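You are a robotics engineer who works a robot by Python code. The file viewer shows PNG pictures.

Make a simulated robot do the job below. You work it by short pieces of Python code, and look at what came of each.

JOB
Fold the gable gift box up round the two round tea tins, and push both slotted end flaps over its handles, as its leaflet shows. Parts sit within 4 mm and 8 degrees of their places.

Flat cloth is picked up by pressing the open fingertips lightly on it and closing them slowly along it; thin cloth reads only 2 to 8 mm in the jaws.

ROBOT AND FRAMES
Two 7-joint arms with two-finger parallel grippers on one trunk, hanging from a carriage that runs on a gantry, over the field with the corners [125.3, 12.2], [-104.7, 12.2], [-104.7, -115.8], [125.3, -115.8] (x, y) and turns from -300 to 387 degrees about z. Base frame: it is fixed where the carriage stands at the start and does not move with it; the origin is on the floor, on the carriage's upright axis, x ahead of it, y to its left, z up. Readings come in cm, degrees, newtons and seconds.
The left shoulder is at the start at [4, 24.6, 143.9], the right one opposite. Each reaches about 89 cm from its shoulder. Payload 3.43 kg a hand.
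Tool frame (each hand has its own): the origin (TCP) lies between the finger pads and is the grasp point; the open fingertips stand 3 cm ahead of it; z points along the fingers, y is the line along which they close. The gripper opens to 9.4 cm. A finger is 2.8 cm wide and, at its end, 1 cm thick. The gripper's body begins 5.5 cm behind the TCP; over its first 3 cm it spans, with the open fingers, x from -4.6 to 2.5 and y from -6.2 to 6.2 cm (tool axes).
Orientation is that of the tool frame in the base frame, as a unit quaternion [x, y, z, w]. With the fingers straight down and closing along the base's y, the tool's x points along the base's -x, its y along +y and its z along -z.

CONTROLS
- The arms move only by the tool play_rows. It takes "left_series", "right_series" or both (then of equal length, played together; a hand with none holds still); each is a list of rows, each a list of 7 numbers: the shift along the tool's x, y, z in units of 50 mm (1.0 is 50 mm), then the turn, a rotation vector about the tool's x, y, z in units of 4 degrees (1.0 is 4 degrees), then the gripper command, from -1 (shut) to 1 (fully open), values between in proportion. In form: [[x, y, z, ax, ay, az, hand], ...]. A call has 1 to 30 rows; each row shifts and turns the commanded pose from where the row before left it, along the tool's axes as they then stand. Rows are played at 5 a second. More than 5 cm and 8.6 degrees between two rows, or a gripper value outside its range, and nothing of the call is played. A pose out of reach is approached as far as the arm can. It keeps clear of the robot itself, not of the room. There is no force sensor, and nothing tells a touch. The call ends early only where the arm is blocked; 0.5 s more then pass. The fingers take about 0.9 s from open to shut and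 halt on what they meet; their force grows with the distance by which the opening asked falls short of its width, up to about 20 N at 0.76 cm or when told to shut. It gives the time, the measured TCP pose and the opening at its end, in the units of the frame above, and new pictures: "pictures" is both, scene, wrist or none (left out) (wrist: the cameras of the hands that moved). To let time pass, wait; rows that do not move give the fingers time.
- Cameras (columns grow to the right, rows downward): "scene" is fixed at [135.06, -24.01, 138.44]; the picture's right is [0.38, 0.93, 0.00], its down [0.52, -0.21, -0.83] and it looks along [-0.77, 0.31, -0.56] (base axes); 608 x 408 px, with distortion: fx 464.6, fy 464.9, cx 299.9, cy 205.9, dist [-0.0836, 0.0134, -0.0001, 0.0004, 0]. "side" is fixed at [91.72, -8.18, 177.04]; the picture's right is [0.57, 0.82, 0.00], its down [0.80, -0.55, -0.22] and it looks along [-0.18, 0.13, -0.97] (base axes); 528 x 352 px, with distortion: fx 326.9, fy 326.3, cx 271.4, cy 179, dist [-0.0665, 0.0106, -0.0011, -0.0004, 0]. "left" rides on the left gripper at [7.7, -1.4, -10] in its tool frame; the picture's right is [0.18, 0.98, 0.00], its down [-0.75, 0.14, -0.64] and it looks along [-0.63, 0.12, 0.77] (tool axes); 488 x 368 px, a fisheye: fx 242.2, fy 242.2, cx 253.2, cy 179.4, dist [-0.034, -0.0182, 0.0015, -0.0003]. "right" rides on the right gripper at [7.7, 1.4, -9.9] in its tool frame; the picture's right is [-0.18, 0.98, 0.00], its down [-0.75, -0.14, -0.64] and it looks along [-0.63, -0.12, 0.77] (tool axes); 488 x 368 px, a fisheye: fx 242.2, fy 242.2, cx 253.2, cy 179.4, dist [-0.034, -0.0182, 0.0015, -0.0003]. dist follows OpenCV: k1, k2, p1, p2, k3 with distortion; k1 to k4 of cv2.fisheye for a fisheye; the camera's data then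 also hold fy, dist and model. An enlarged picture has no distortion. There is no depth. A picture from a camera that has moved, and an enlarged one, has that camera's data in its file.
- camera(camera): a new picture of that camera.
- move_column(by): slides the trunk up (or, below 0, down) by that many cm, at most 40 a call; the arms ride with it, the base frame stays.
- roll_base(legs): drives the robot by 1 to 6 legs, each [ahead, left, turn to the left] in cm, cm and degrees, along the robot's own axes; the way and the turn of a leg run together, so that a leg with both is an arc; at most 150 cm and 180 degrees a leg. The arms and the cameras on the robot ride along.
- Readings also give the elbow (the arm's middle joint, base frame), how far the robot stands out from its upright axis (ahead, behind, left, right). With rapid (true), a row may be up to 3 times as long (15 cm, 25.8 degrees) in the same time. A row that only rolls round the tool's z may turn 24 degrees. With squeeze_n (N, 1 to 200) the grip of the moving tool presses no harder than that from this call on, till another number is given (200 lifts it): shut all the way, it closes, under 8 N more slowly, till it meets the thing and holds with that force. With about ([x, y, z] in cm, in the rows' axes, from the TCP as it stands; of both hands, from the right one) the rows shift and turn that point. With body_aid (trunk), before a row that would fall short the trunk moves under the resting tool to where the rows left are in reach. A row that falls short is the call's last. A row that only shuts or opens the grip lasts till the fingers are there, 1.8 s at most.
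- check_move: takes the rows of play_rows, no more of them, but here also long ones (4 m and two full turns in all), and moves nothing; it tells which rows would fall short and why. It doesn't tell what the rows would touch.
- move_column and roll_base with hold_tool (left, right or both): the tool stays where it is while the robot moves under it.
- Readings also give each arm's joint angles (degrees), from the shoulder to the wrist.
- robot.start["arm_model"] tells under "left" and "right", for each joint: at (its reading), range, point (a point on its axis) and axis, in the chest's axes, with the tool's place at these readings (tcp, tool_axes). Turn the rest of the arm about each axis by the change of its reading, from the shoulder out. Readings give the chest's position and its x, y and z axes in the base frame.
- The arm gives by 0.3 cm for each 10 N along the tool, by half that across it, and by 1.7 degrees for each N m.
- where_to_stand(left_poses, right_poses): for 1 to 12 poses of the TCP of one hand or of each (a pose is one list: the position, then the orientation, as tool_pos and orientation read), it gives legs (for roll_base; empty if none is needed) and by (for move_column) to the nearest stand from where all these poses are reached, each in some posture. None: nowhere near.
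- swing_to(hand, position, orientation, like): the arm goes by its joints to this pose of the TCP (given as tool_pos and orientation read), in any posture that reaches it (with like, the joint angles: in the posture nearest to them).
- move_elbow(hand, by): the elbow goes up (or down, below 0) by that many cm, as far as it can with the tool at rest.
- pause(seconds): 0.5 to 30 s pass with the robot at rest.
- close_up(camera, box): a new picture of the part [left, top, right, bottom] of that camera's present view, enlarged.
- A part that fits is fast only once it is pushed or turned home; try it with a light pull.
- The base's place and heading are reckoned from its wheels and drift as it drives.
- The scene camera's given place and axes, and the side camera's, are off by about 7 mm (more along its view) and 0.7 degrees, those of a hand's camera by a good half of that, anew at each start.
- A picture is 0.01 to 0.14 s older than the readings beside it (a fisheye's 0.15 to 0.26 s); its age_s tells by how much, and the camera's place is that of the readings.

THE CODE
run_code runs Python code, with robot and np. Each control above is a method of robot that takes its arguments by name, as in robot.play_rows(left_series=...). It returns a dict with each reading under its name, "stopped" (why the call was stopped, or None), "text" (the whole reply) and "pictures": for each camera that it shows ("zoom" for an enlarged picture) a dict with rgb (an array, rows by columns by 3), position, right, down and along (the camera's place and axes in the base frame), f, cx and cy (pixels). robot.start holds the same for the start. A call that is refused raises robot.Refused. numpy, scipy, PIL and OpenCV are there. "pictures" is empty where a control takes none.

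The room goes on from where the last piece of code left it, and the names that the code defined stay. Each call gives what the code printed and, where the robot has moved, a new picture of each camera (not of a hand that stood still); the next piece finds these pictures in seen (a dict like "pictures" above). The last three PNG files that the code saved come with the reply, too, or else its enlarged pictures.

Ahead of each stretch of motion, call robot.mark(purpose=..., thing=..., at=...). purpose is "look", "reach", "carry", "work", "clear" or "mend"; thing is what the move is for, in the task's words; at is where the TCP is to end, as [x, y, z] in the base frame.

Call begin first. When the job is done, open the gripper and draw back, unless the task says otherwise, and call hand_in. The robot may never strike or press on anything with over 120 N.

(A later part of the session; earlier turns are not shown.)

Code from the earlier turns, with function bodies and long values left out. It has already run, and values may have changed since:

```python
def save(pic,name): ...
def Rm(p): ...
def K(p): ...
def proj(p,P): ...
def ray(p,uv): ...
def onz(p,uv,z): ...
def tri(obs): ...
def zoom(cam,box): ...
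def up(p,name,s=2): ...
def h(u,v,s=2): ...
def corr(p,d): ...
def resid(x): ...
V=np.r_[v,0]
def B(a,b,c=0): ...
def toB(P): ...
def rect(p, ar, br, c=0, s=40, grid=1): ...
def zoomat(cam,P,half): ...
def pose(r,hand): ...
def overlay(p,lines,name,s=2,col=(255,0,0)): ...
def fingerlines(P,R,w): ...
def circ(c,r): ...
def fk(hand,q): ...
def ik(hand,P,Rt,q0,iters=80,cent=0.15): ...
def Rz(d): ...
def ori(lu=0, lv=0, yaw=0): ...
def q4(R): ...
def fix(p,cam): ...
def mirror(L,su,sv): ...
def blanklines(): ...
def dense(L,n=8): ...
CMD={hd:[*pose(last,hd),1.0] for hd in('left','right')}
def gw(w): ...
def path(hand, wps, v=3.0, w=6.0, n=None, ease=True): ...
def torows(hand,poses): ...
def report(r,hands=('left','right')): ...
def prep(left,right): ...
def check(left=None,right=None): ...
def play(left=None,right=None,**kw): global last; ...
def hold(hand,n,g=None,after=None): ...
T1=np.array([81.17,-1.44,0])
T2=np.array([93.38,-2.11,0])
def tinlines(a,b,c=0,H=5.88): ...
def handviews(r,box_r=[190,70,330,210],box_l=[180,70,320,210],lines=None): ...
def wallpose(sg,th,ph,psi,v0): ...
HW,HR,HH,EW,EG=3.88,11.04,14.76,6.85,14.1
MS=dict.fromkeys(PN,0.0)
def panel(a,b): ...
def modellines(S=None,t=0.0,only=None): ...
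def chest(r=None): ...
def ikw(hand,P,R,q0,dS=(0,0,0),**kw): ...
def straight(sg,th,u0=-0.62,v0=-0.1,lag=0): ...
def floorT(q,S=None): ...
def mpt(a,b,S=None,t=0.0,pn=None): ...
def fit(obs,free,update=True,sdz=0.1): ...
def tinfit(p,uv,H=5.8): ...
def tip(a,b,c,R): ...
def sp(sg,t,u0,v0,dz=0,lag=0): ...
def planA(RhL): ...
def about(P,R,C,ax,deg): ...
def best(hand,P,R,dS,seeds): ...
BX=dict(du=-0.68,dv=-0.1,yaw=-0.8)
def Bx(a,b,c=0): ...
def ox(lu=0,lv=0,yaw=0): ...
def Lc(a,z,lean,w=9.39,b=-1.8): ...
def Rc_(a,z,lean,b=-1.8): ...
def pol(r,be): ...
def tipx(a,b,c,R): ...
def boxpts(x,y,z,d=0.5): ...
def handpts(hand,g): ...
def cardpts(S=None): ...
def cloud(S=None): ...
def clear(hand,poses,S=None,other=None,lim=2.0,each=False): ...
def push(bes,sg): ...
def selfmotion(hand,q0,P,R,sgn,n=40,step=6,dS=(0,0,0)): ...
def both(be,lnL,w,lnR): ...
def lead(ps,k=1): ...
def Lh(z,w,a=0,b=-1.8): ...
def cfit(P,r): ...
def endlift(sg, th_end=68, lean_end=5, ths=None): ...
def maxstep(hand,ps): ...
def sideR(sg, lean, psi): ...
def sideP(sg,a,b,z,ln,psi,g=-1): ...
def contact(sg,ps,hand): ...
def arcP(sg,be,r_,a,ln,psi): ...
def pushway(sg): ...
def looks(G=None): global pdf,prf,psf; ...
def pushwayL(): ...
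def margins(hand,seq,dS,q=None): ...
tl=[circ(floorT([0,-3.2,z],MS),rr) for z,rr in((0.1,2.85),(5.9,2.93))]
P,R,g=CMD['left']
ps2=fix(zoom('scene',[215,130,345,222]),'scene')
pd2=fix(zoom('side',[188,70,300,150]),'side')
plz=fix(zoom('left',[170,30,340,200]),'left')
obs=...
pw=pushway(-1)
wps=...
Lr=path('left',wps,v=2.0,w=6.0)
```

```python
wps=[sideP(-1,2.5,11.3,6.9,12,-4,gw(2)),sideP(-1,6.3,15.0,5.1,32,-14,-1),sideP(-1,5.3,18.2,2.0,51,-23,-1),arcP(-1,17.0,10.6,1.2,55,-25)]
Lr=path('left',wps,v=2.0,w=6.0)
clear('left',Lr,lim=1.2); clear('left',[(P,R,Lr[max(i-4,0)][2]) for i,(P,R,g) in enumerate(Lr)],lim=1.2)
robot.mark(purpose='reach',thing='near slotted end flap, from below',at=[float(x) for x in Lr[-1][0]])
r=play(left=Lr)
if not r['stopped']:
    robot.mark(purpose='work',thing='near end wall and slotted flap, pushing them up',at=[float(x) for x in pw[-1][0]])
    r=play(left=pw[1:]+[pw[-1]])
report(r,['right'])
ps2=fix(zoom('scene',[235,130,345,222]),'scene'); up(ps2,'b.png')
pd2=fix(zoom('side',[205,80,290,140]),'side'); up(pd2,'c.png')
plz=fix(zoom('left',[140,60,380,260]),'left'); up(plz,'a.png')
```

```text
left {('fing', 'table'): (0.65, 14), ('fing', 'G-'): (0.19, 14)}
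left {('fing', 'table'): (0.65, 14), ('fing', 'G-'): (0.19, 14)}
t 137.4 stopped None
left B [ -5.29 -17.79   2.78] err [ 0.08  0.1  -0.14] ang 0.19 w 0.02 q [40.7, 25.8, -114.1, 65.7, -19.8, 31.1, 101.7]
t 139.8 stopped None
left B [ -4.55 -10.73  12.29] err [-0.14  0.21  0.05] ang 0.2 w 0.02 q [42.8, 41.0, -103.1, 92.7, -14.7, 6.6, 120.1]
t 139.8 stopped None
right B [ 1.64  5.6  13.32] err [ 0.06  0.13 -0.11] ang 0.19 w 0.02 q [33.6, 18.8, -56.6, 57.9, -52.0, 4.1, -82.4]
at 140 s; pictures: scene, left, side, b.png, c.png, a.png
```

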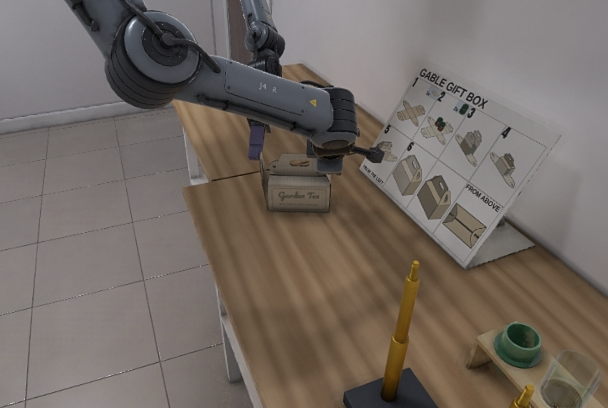

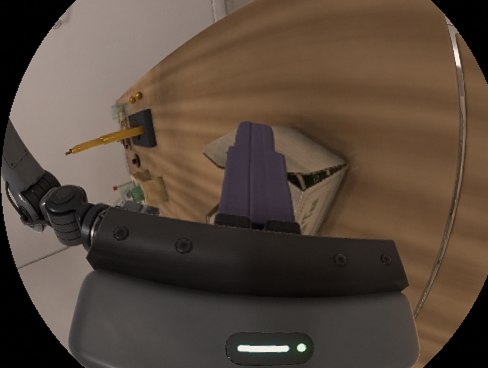

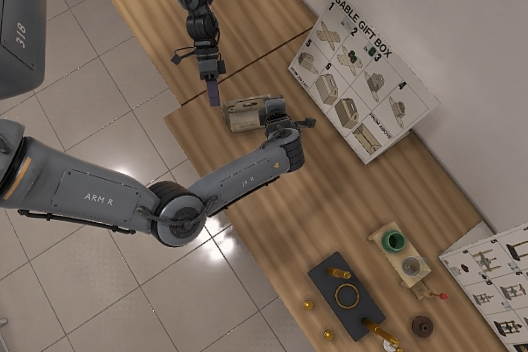

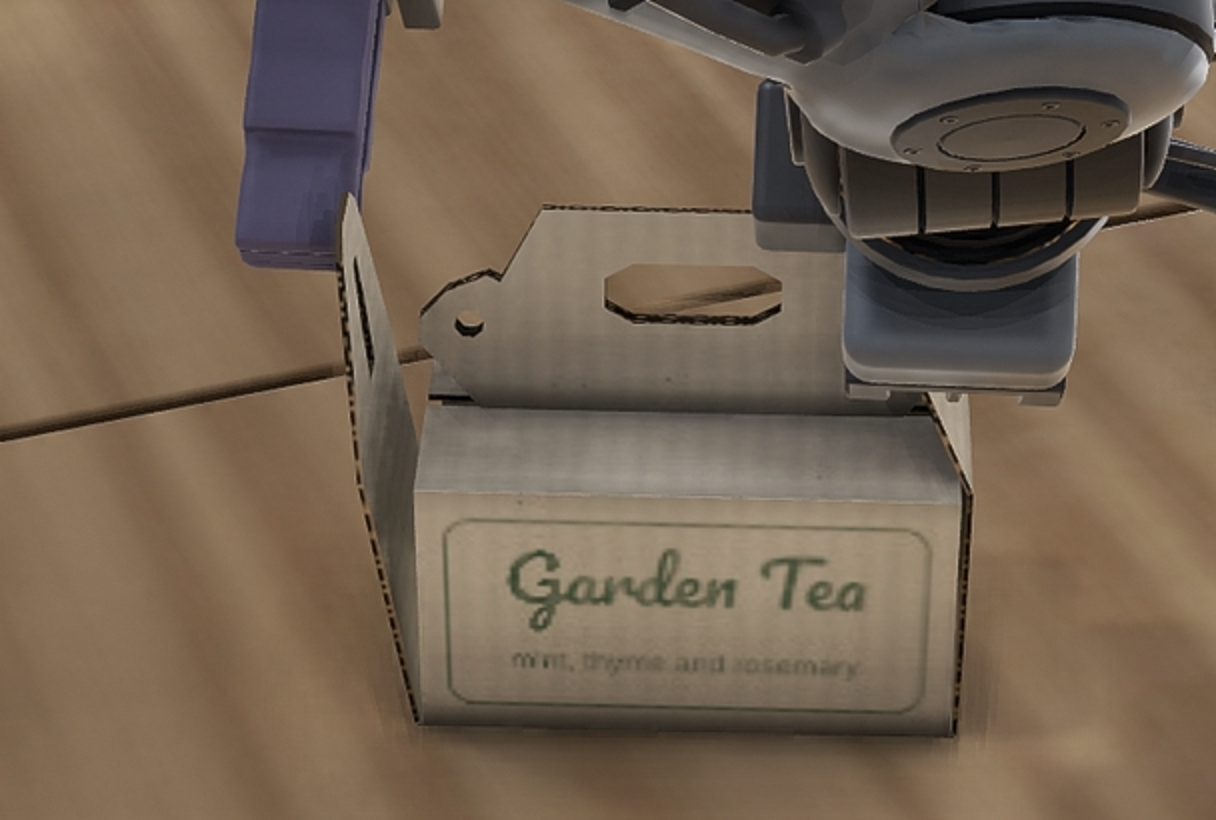

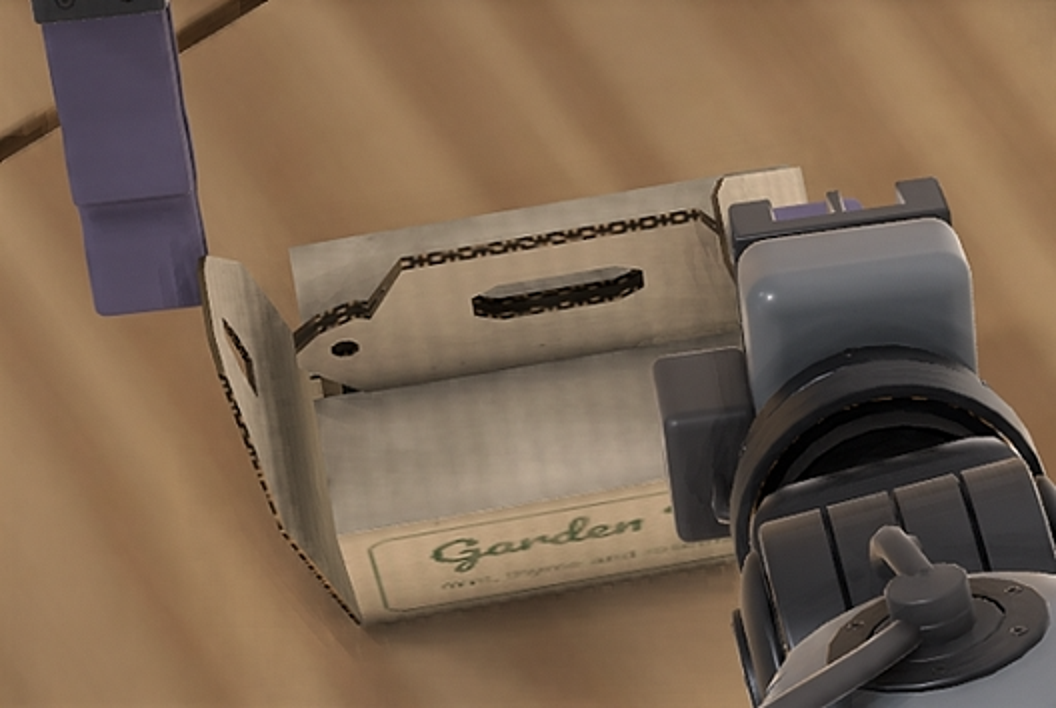

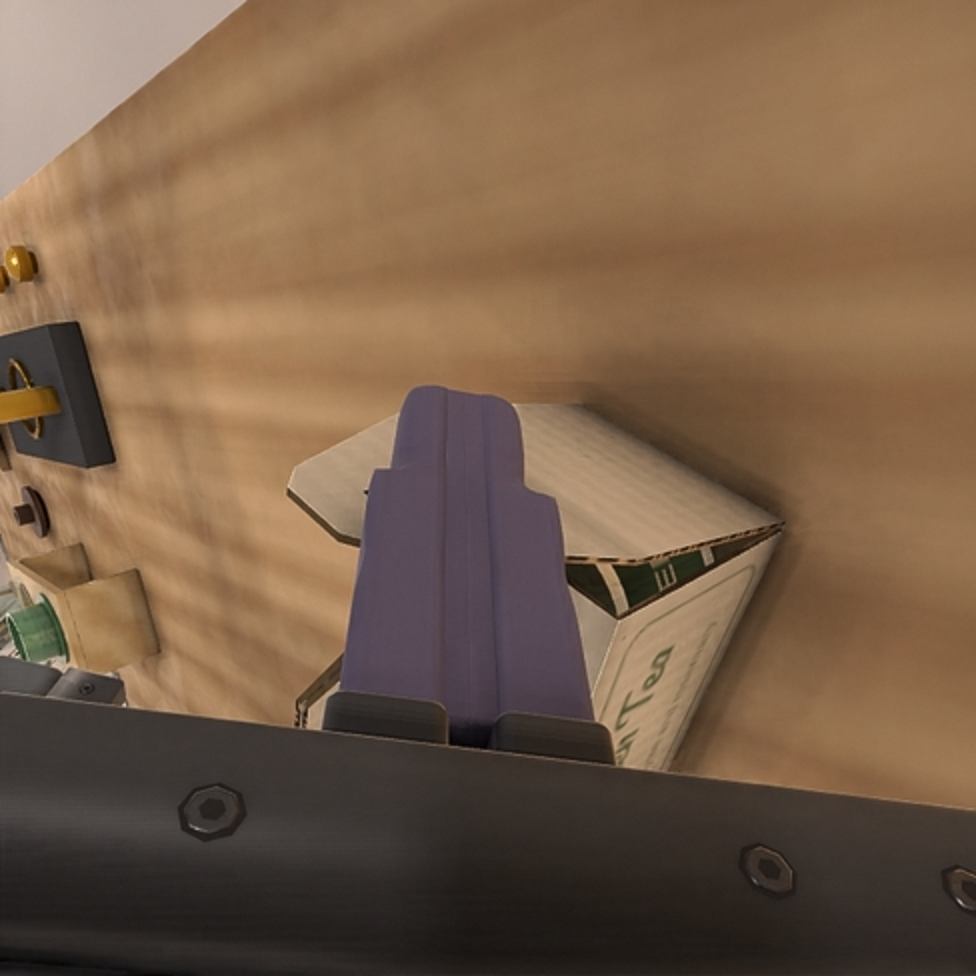

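```python
obs=[(ps2,(415,490),(HR,-6.7,0.16,'W+')),(ps2,(961,504),(HR,6.7,0.16,'W+')),(ps2,(419,723),(HW,-6.7,0.16,'W+')),(ps2,(951,735),(HW,6.7,0.16,'W+')),(ps2,(359,482),(3.85,-14.1,0.08,'E-')),(ps2,(349,194),(-0.9,-19.65,0.08,'G-')),
(ps2,(542,211),(20.25,-3.75,0.16,'H+')),(ps2,(499,281),(18.32,-4.8,0.16,'H+')),
(pd2,(290,247),(-HR,-6.7,0.16,'W-')),(pd2,(335,533),(HR,-6.7,0.16,'W+')),(pd2,(361,623),(HW,-6.7,0.16,'W+')),(pd2,(279,531),(3.85,-14.1,0.08,'E-')),(pd2,(205,257),(-0.9,-19.65,0.08,'G-')),(pd2,(802,167),(-3.85,14.1,0.16,'E+')),(pd2,(403,270),(20.25,-3.75,0.16,'H+')),(pd2,(314,401),(HH,-6.7,0.16,'R+'))]
MS['E-']=78;MS['G-']=8
fit(obs,['du','dv','yaw','E-','G-','W+','R+','H+','dz'],update=False)
fit(obs,['du','dv','yaw','E-','G-','W+','R+','H+'])
BX.update(du=round(MS['du'],2),dv=round(MS['dv'],2),yaw=round(MS['yaw'],2))
overlay(ps2,modellines(MS,0.16,['W+','R+','H+','E+','G+','E-','G-']),'b.png'); overlay(pd2,modellines(MS,0.16,['W+','R+','H+','E+','G+','E-','G-','R-']),'c.png')
fin=[sideP(-1,0.4,b,z,50,0) for b,z in((9.3,10.8),(8.3,11.15),(7.4,11.4),(6.7,11.45),(6.2,11.35),(5.85,11.2),(5.7,11.15))]
contact(-1,fin,'left')
S2=dict(MS); S2['E-']=90;S2['G-']=30
clear('left',fin,S=S2,other=[tuple(CMD['right'])],lim=2)
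print(toB(CMD['left'][0]+3*CMD['left'][1][:,2]))
```

```text
{'du': (-1.08, 0.06), 'dv': (-0.72, 0.02), 'yaw': (-0.05, 0.25), 'E-': (80.05, 0.5), 'G-': (5.43, 1.24), 'W+': (87.39, 0.52), 'R+': (91.77, 1.4), 'H+': (-83.75, 1.29), 'dz': (0.02, 0.05)}
res [0.06 0.04 0.08 0.11 0.06 0.15 0.01 0.05 0.08 0.03 0.12 0.09 0.22 0.07 0.05 0.08]
{'du': (-1.1, 0.04), 'dv': (-0.72, 0.02), 'yaw': (-0.04, 0.25), 'E-': (80.05, 0.5), 'G-': (5.44, 1.24), 'W+': (87.38, 0.52), 'R+': (91.54, 1.31), 'H+': (-83.61, 1.26)}
res [0.06 0.05 0.08 0.11 0.05 0.14 0.01 0.05 0.08 0.02 0.12 0.1  0.22 0.08 0.05 0.09]
[ -1.51 -10.02  10.8 ] (np.float64(81.2), np.float64(95.0), 'G-', array([ -1.  , -17.03]))
[-1.51 -9.02 11.15] (np.float64(86.3), np.float64(101.0), 'G-', array([ -1.  , -17.29]))
[-1.51 -8.12 11.4 ] (90, np.float64(106.5), 'G-', array([ -1.  , -17.55]))
[-1.5  -7.42 11.45] (90, np.float64(116.5), 'G-', array([ -1.  , -17.82]))
[-1.5  -6.92 11.35] (90, np.float64(124.0), 'G-', array([ -1.  , -18.08]))
[-1.5  -6.57 11.2 ] (90, np.float64(129.0), 'G-', array([ -1.  , -18.08]))
[-1.5  -6.42 11.15] (90, np.float64(130.5), 'G-', array([ -1.  , -18.08]))
left {('fing', 'H-'): (0.15, 6), ('fing', 'H+'): (0.16, 6), ('fing', 'G-'): (0.04, 6)}
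[ -2.12 -11.05  10.31]
at 140 s; pictures: b.png, c.png
```

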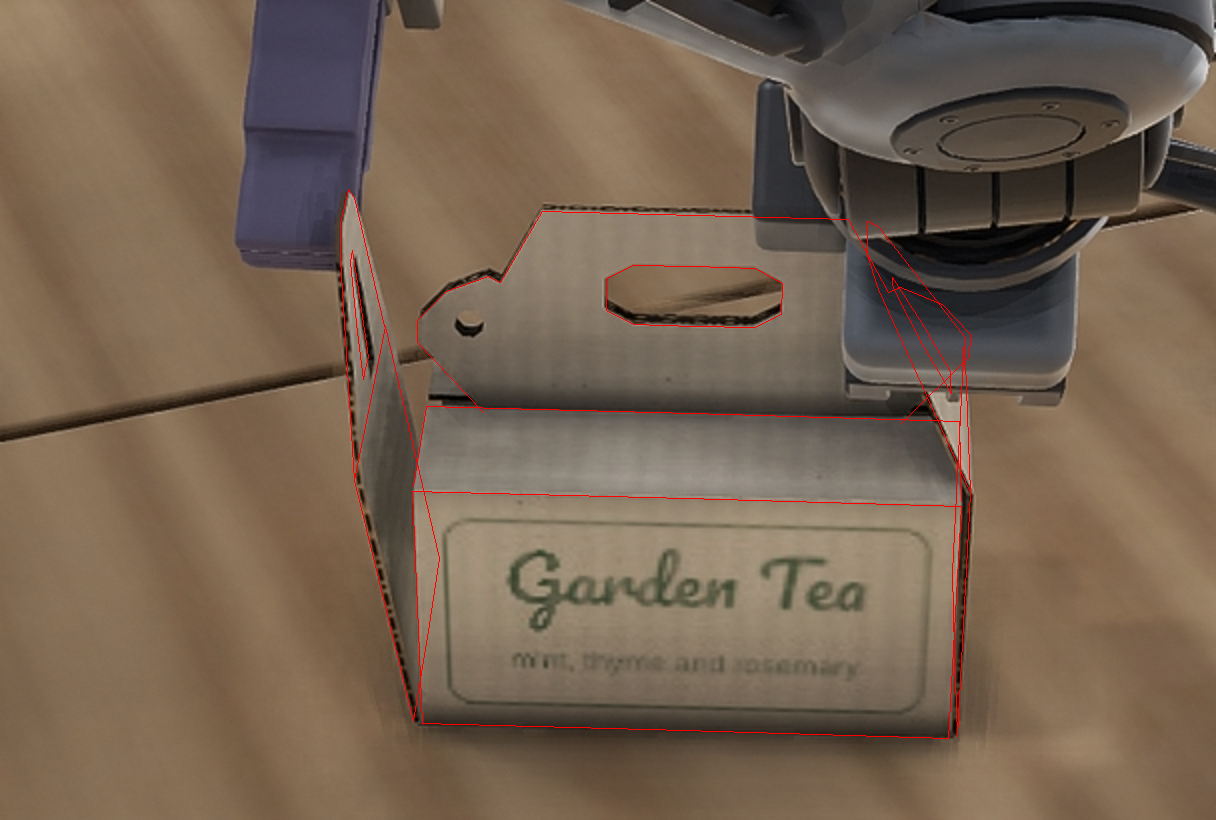

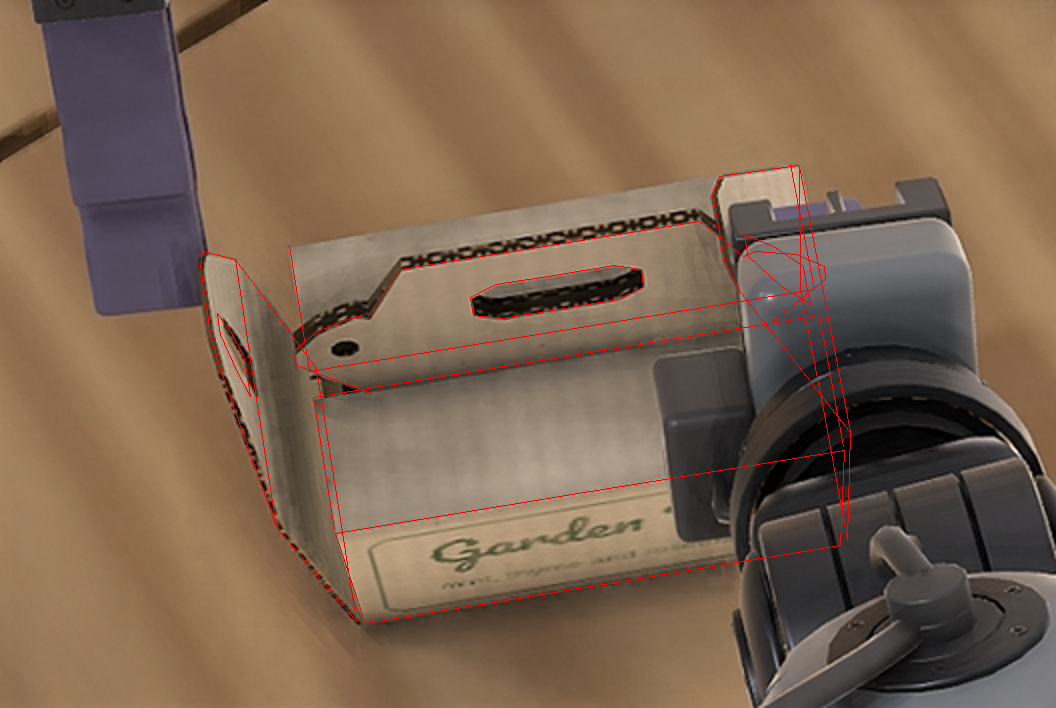

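```python
Lr=[sideP(-1,0.4,b,z,50,0) for b,z in((9.7,10.7),(9.0,11.0),(8.35,11.25),(7.85,11.4),(7.55,11.45),(7.55,11.45))]
P,R,g=CMD['right']
Rr=path('right',[(P-0.3*V-np.array([0,0,0.05]),R,g)],n=3,ease=False)
robot.mark(purpose='work',thing='near slotted end flap over the handles',at=[float(x) for x in Lr[-1][0]])
r=play(left=Lr,right=Rr)
ps2=fix(zoom('scene',[250,135,345,220]),'scene'); up(ps2,'b.png')
pd2=fix(zoom('side',[210,85,280,135]),'side'); up(pd2,'c.png')
plz=fix(zoom('left',[200,100,370,240]),'left'); up(plz,'a.png')
```

```text
t 141.3 stopped None
left B [-3.8  -8.11 13.38] err [0.   0.16 0.  ] ang 0.46 w 0.02 q [44.5, 40.5, -102.0, 92.5, -15.1, 5.9, 123.5]
right B [ 1.64  5.4  13.36] err [ 0.07  0.23 -0.02] ang 0.13 w 0.02 q [33.1, 19.2, -56.4, 58.9, -51.8, 3.8, -82.2]
at 141 s; pictures: scene, left, side, b.png, c.png, a.png
```

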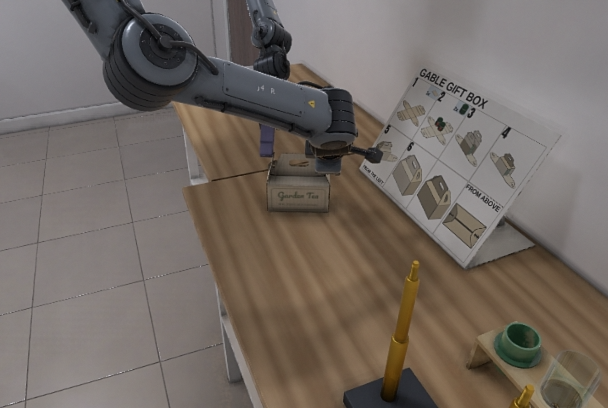

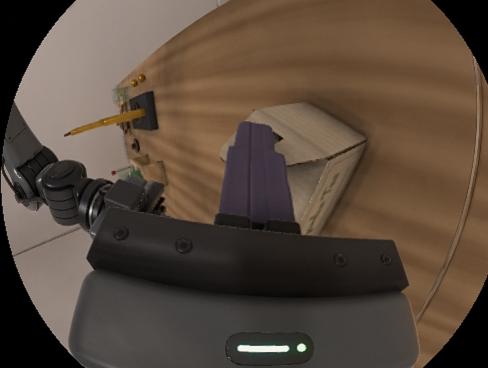

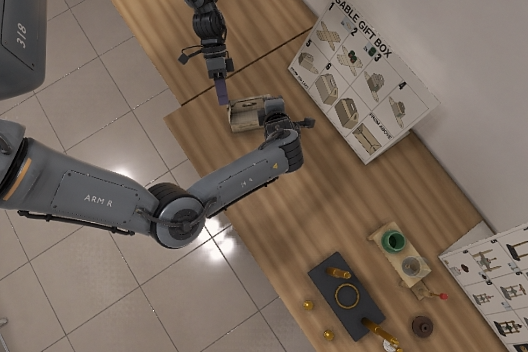

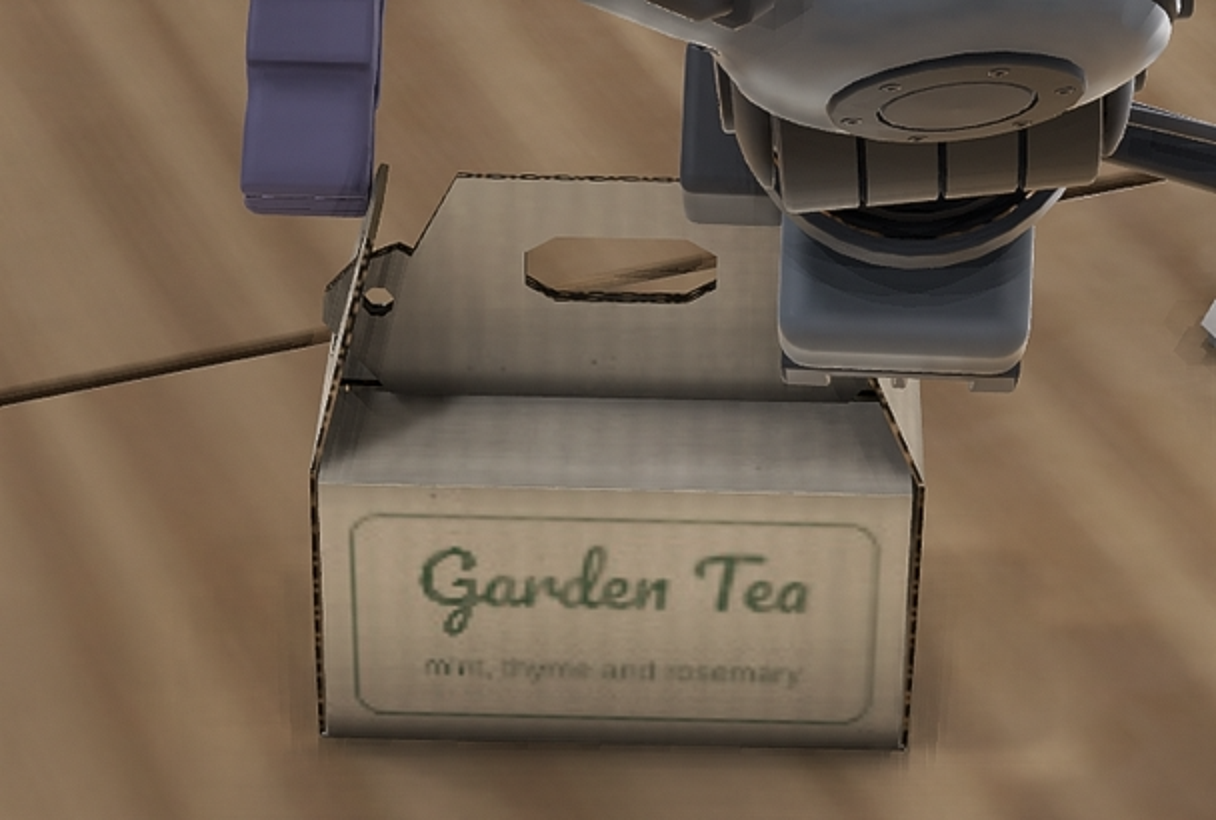

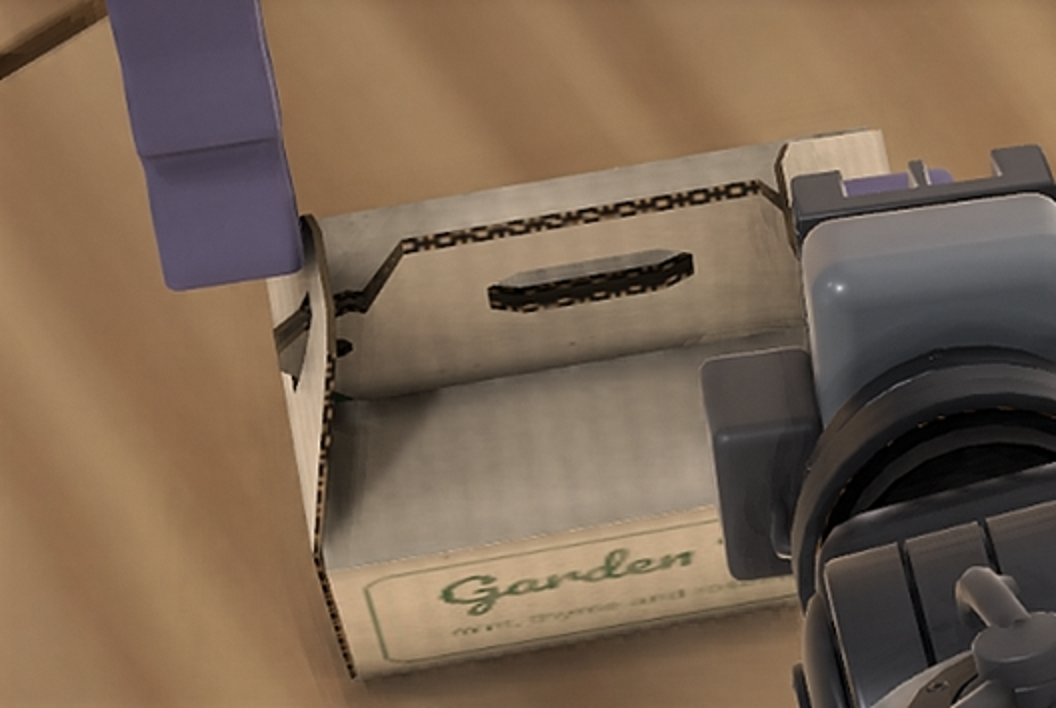

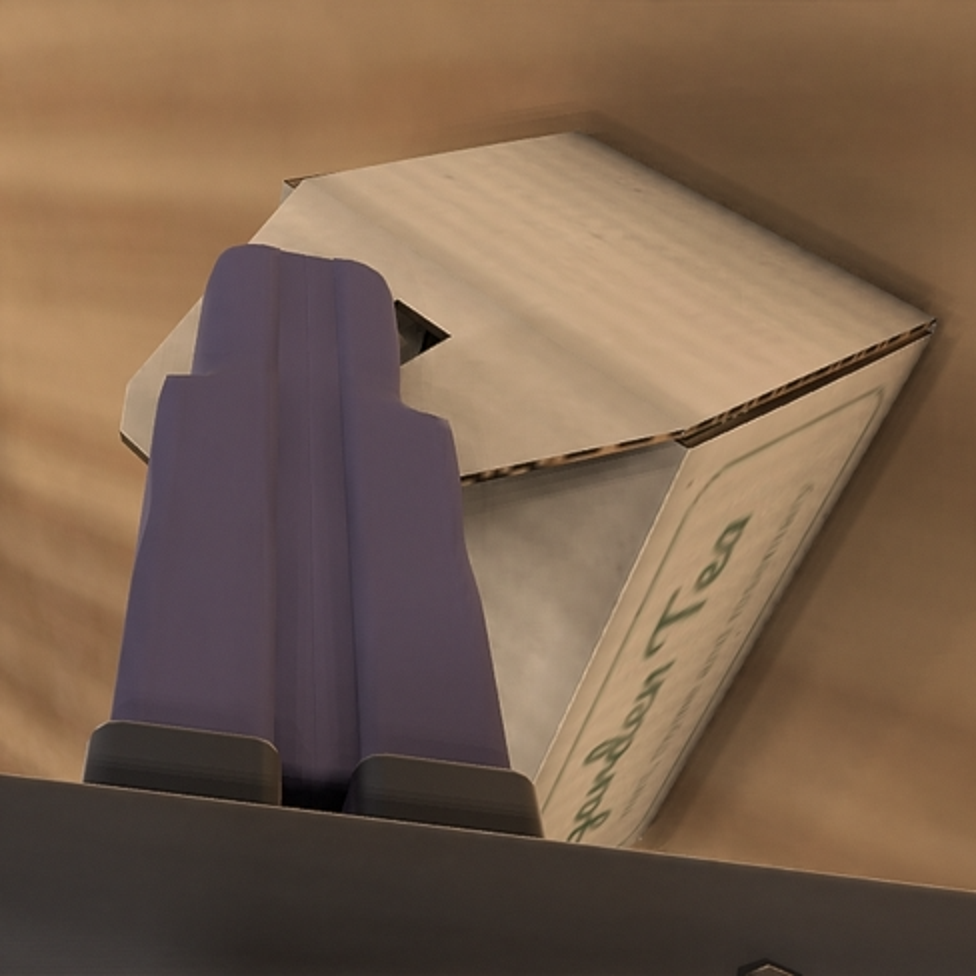

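```python
Lr=[sideP(-1,0.4,b,z,50,0) for b,z in((7.2,11.45),(6.8,11.43),(6.45,11.4),(6.22,11.35),(6.08,11.3),(6.08,11.3))]
robot.mark(purpose='work',thing='near slotted end flap over the handles',at=[float(x) for x in Lr[-1][0]])
r=play(left=Lr); report(r,['right'])
MS.update({'E-':90,'G-':30})
def look2():
    global ps2,pd2,plz
    ps2=fix(zoom('scene',[250,135,345,220]),'scene'); up(ps2,'b.png')
    pd2=fix(zoom('side',[210,85,280,135]),'side'); up(pd2,'c.png')
    plz=fix(zoom('left',[200,100,370,240]),'left'); up(plz,'a.png')
look2()
```

```text
t 142.5 stopped None
left B [-3.85 -6.92 13.22] err [-0.05 -0.12 -0.01] ang 0.82 w 0.02 q [45.2, 39.4, -101.3, 90.1, -16.5, 7.7, 123.9]
t 142.5 stopped None
right B [ 1.64  5.62 13.17] err [ 0.07  0.45 -0.21] ang 0.53 w 0.02 q [33.1, 19.3, -56.3, 58.9, -51.5, 3.6, -82.3]
at 143 s; pictures: scene, left, side, b.png, c.png, a.png
```

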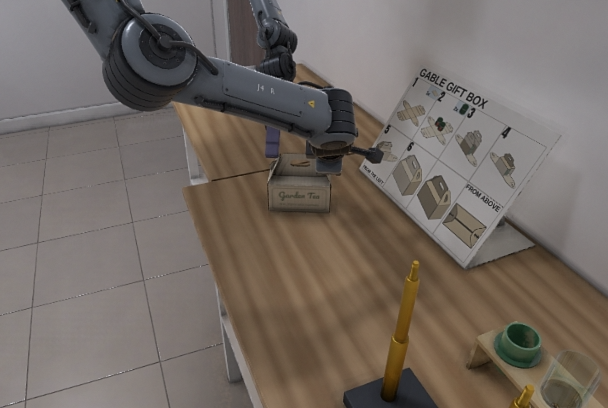

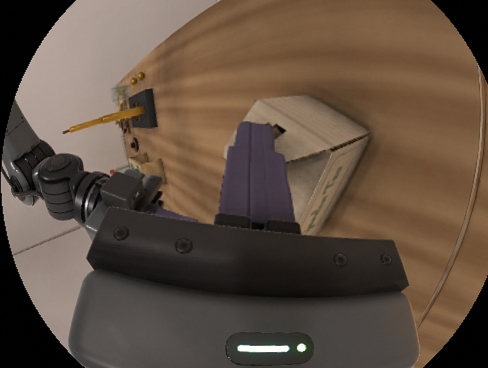

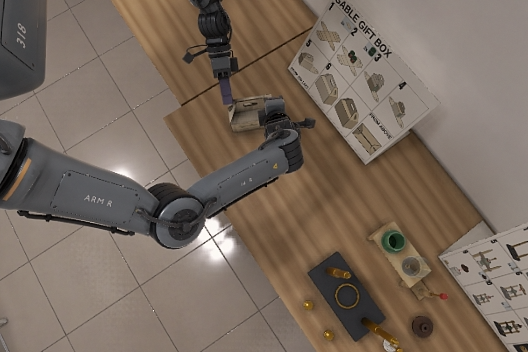

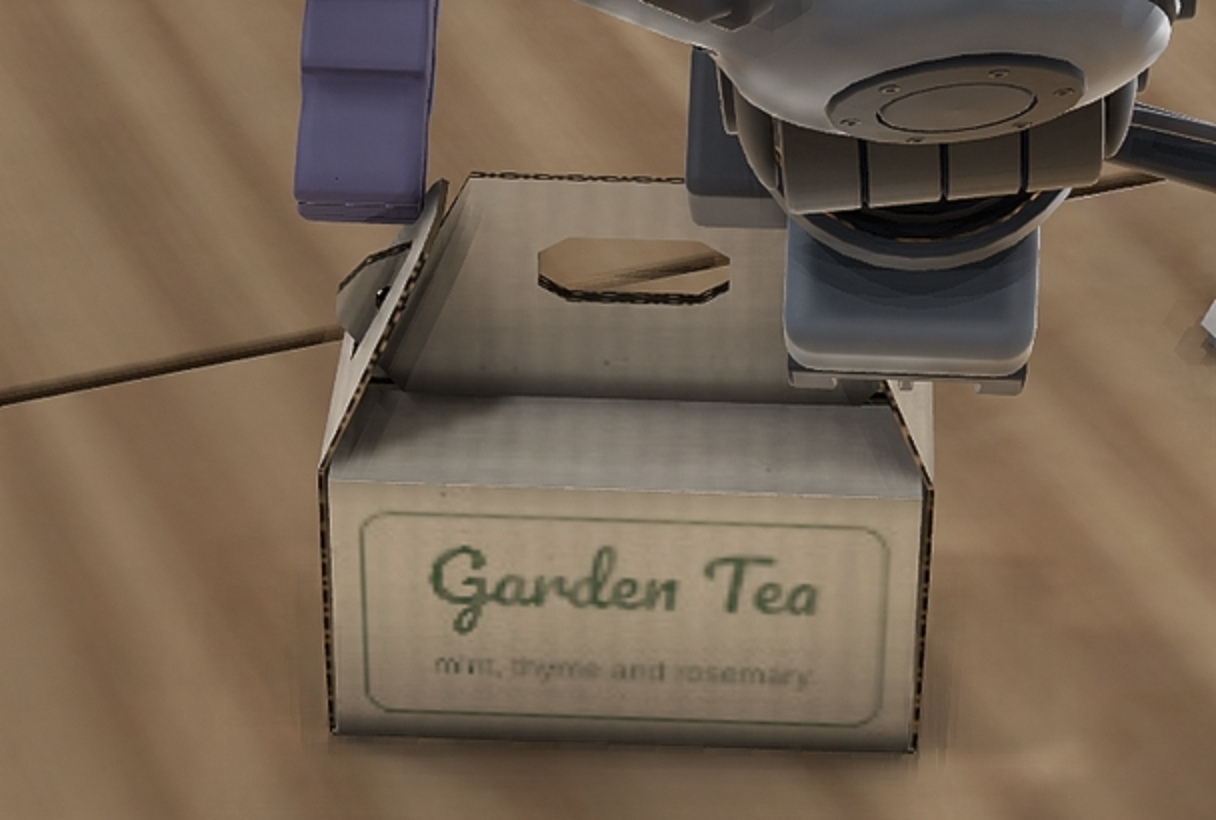

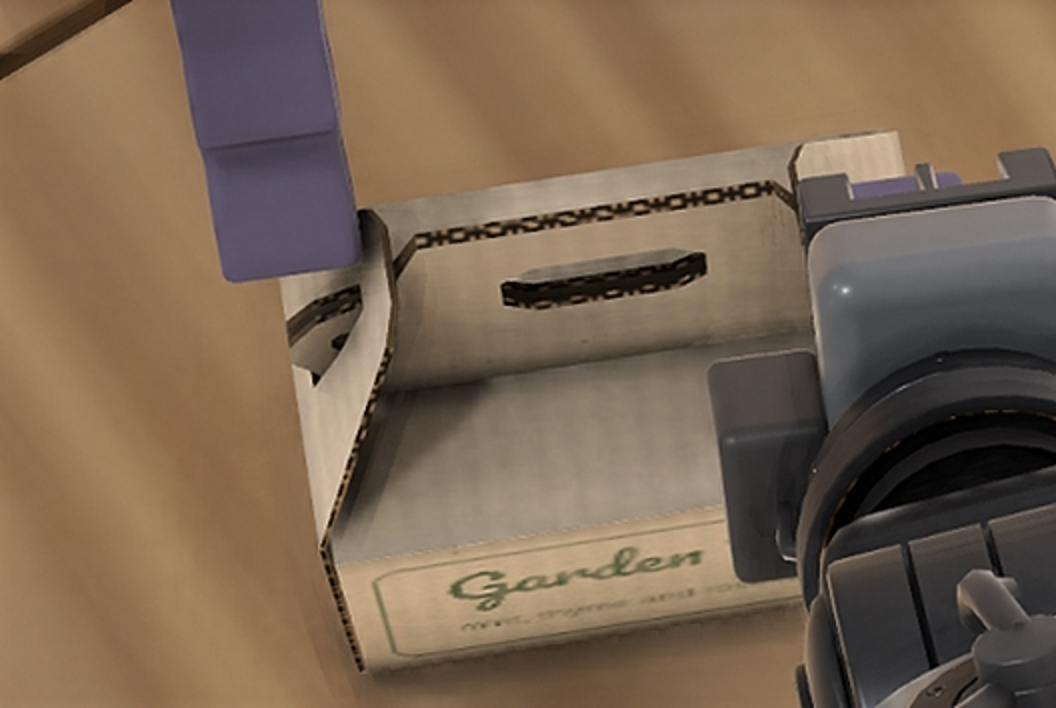

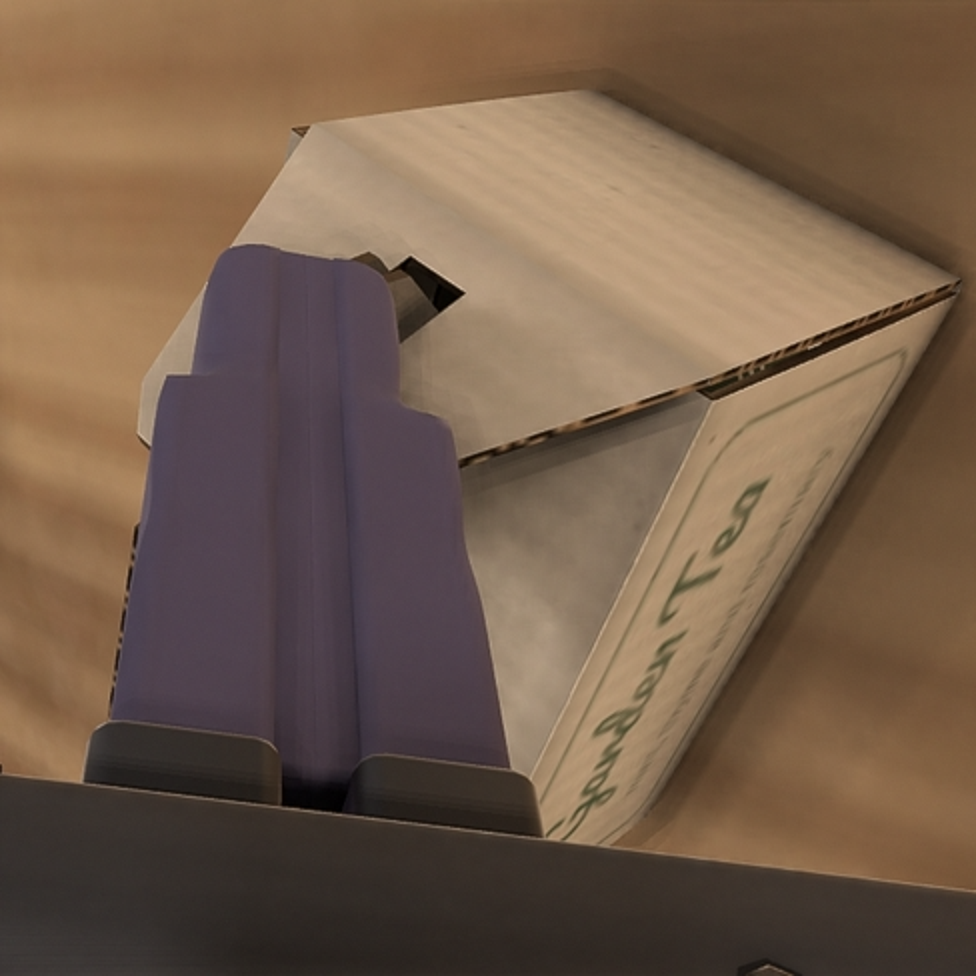

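```python
obs=[(ps2,(330,481),(HR,-6.7,0.16,'W+')),(ps2,(921,500),(HR,6.7,0.16,'W+')),(ps2,(336,733),(HW,-6.7,0.16,'W+')),(ps2,(908,753),(HW,6.7,0.16,'W+')),(ps2,(323,470),(3.85,-14.1,0.08,'E-')),(ps2,(444,179),(-0.9,-19.65,0.08,'G-')),
(ps2,(470,178),(20.25,-3.75,0.16,'H+')),
(pd2,(339,563),(HR,-6.7,0.16,'W+')),(pd2,(364,669),(HW,-6.7,0.16,'W+')),(pd2,(325,545),(3.85,-14.1,0.08,'E-')),(pd2,(384,224),(-0.9,-19.65,0.08,'G-')),(pd2,(397,290),(0.9,-19.65,0.08,'G-')),(pd2,(897,131),(-3.85,14.1,0.16,'E+')),(pd2,(418,249),(20.25,-3.75,0.16,'H+'))]
fit(obs,['du','dv','yaw','E-','G-','W+','R+','H+'])
Lr=[sideP(-1,0.4,b,z,50,0) for b,z in((5.85,11.25),(5.62,11.2),(5.62,11.2),(5.62,11.2))]
r=play(left=Lr); report(r,['right'])
look2()
```

```text
{'du': (-1.12, 0.04), 'dv': (-0.59, 0.03), 'yaw': (-0.86, 0.28), 'E-': (90.07, 0.48), 'G-': (26.54, 1.16), 'W+': (87.36, 0.58), 'R+': (91.2, 2.07), 'H+': (-83.76, 1.5)}
res [0.05 0.04 0.04 0.01 0.08 0.1  0.01 0.11 0.14 0.04 0.07 0.2  0.04 0.04]
t 143.4 stopped None
left B [-3.89 -6.63 13.14] err [-0.09 -0.29  0.01] ang 0.96 w 0.02 q [45.4, 38.9, -101.1, 89.3, -17.0, 8.4, 124.0]
t 143.4 stopped None
right B [ 1.75  5.64 13.15] err [ 0.18  0.47 -0.23] ang 0.79 w 0.02 q [33.1, 19.3, -56.3, 58.9, -51.3, 3.5, -82.4]
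at 143 s; pictures: scene, left, side, b.png, c.png, a.png
```

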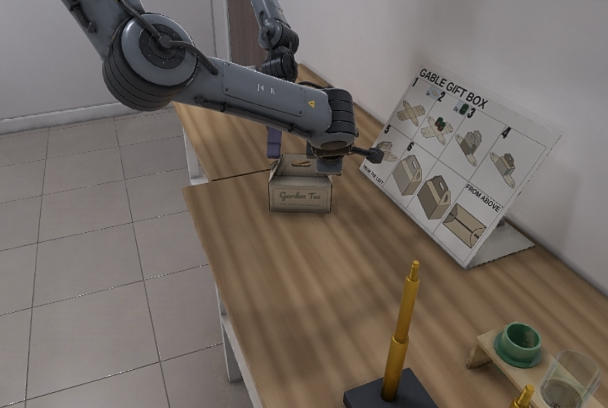

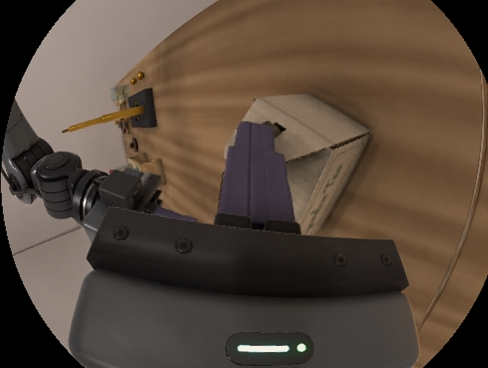

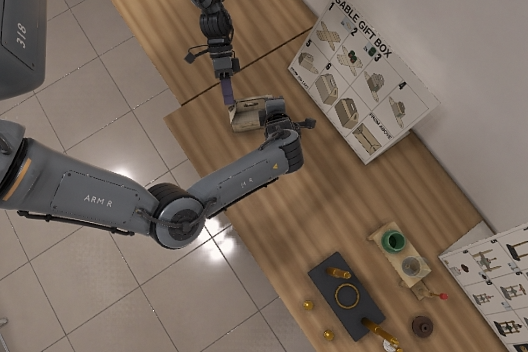

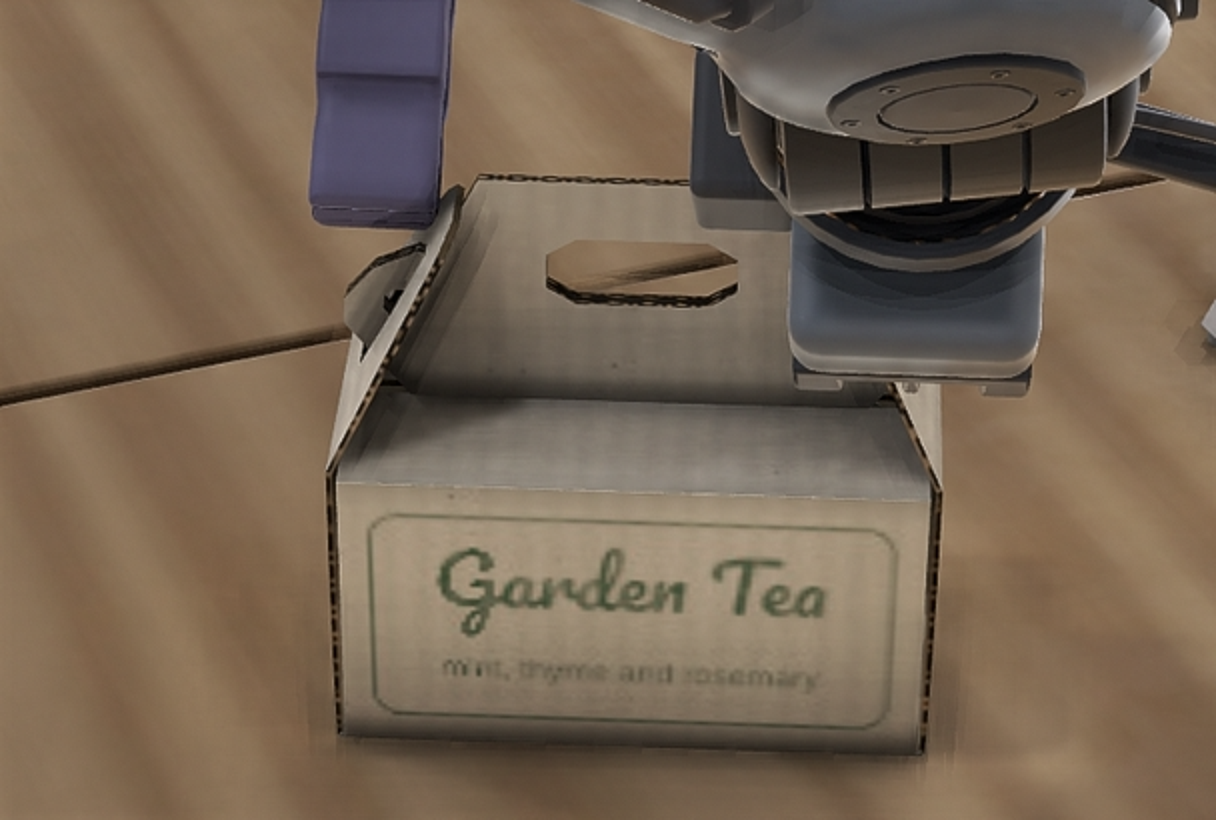

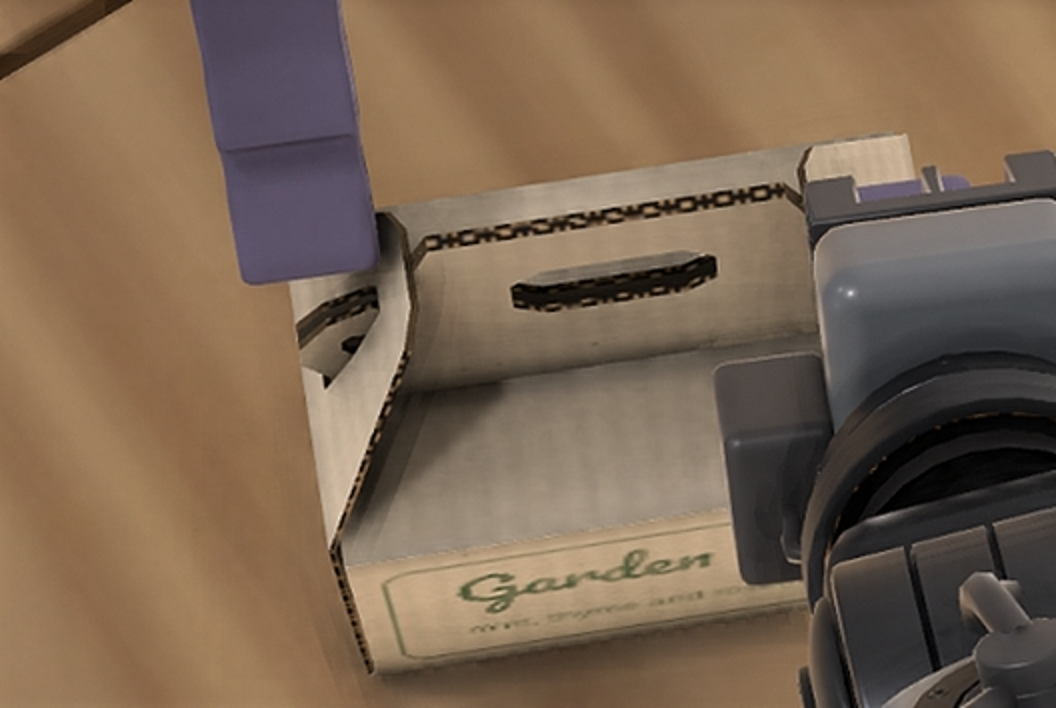

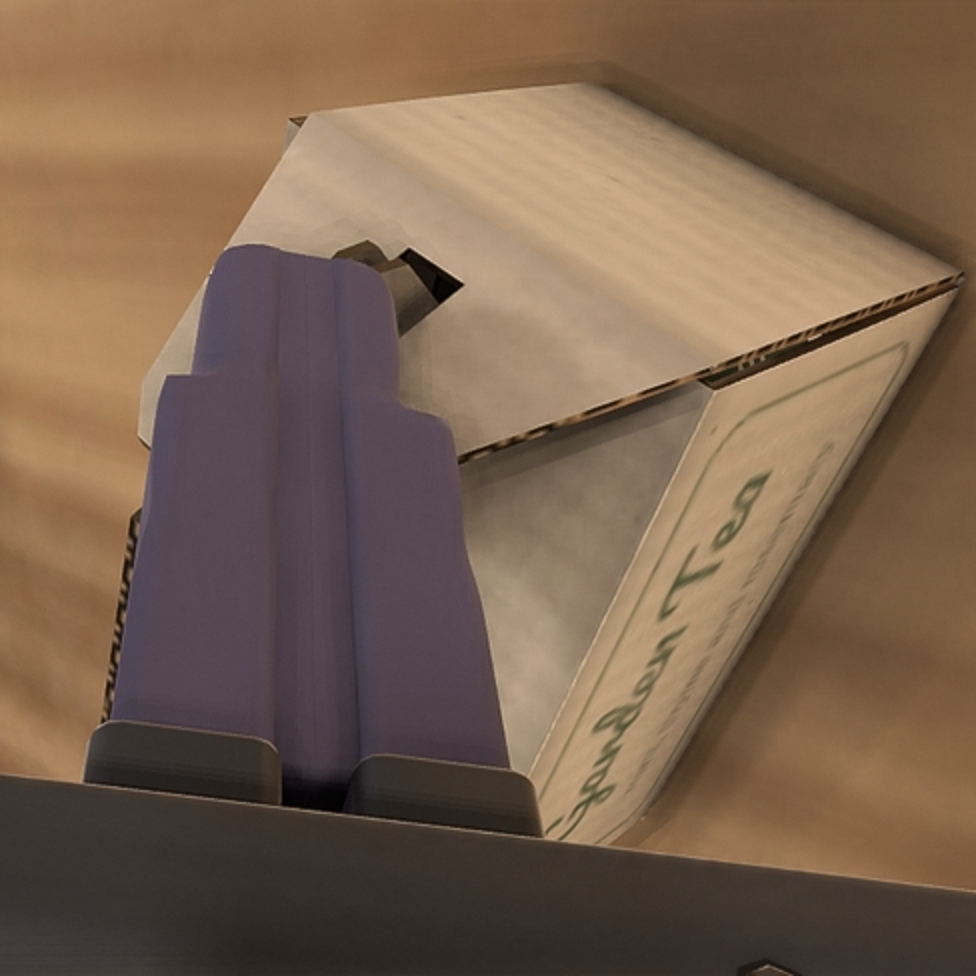

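```python
obs=[(ps2,(338,483),(HR,-6.7,0.16,'W+')),(ps2,(929,502),(HR,6.7,0.16,'W+')),(ps2,(344,735),(HW,-6.7,0.16,'W+')),(ps2,(916,754),(HW,6.7,0.16,'W+')),(ps2,(331,473),(3.85,-14.1,0.08,'E-')),(ps2,(460,185),(-0.9,-19.65,0.08,'G-')),
(ps2,(479,181),(20.25,-3.75,0.16,'H+')),
(pd2,(349,566),(HR,-6.7,0.16,'W+')),(pd2,(374,672),(HW,-6.7,0.16,'W+')),(pd2,(335,548),(3.85,-14.1,0.08,'E-')),(pd2,(403,229),(-0.9,-19.65,0.08,'G-')),(pd2,(415,294),(0.9,-19.65,0.08,'G-')),(pd2,(906,134),(-3.85,14.1,0.16,'E+')),(pd2,(428,251),(20.25,-3.75,0.16,'H+')),(pd2,(801,166),(-0.9,19.65,0.08,'G+')),(pd2,(786,197),(20.25,3.75,0.16,'H+'))]
fit(obs,['du','dv','yaw','E-','G-','G+','W+','R+','H+'])
pa=fix(zoom('side',[226,92,246,118]),'side'); up(pa,'a.png')
pb=fix(zoom('scene',[266,146,296,176]),'scene'); up(pb,'b.png')
overlay(pd2,modellines(MS,0.08,['H+','E+','G+','E-','G-']),'c.png')
```

```text
{'du': (-1.02, 0.03), 'dv': (-0.39, 0.03), 'yaw': (-0.82, 0.25), 'E-': (90.04, 0.47), 'G-': (28.58, 1.15), 'G+': (28.2, 0.94), 'W+': (87.47, 0.58), 'R+': (91.66, 1.97), 'H+': (-83.92, 1.46)}
res [0.04 0.06 0.04 0.05 0.09 0.09 0.   0.11 0.13 0.04 0.09 0.19 0.04 0.04 0.02 0.04]
at 143 s; pictures: a.png, b.png, c.png
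```

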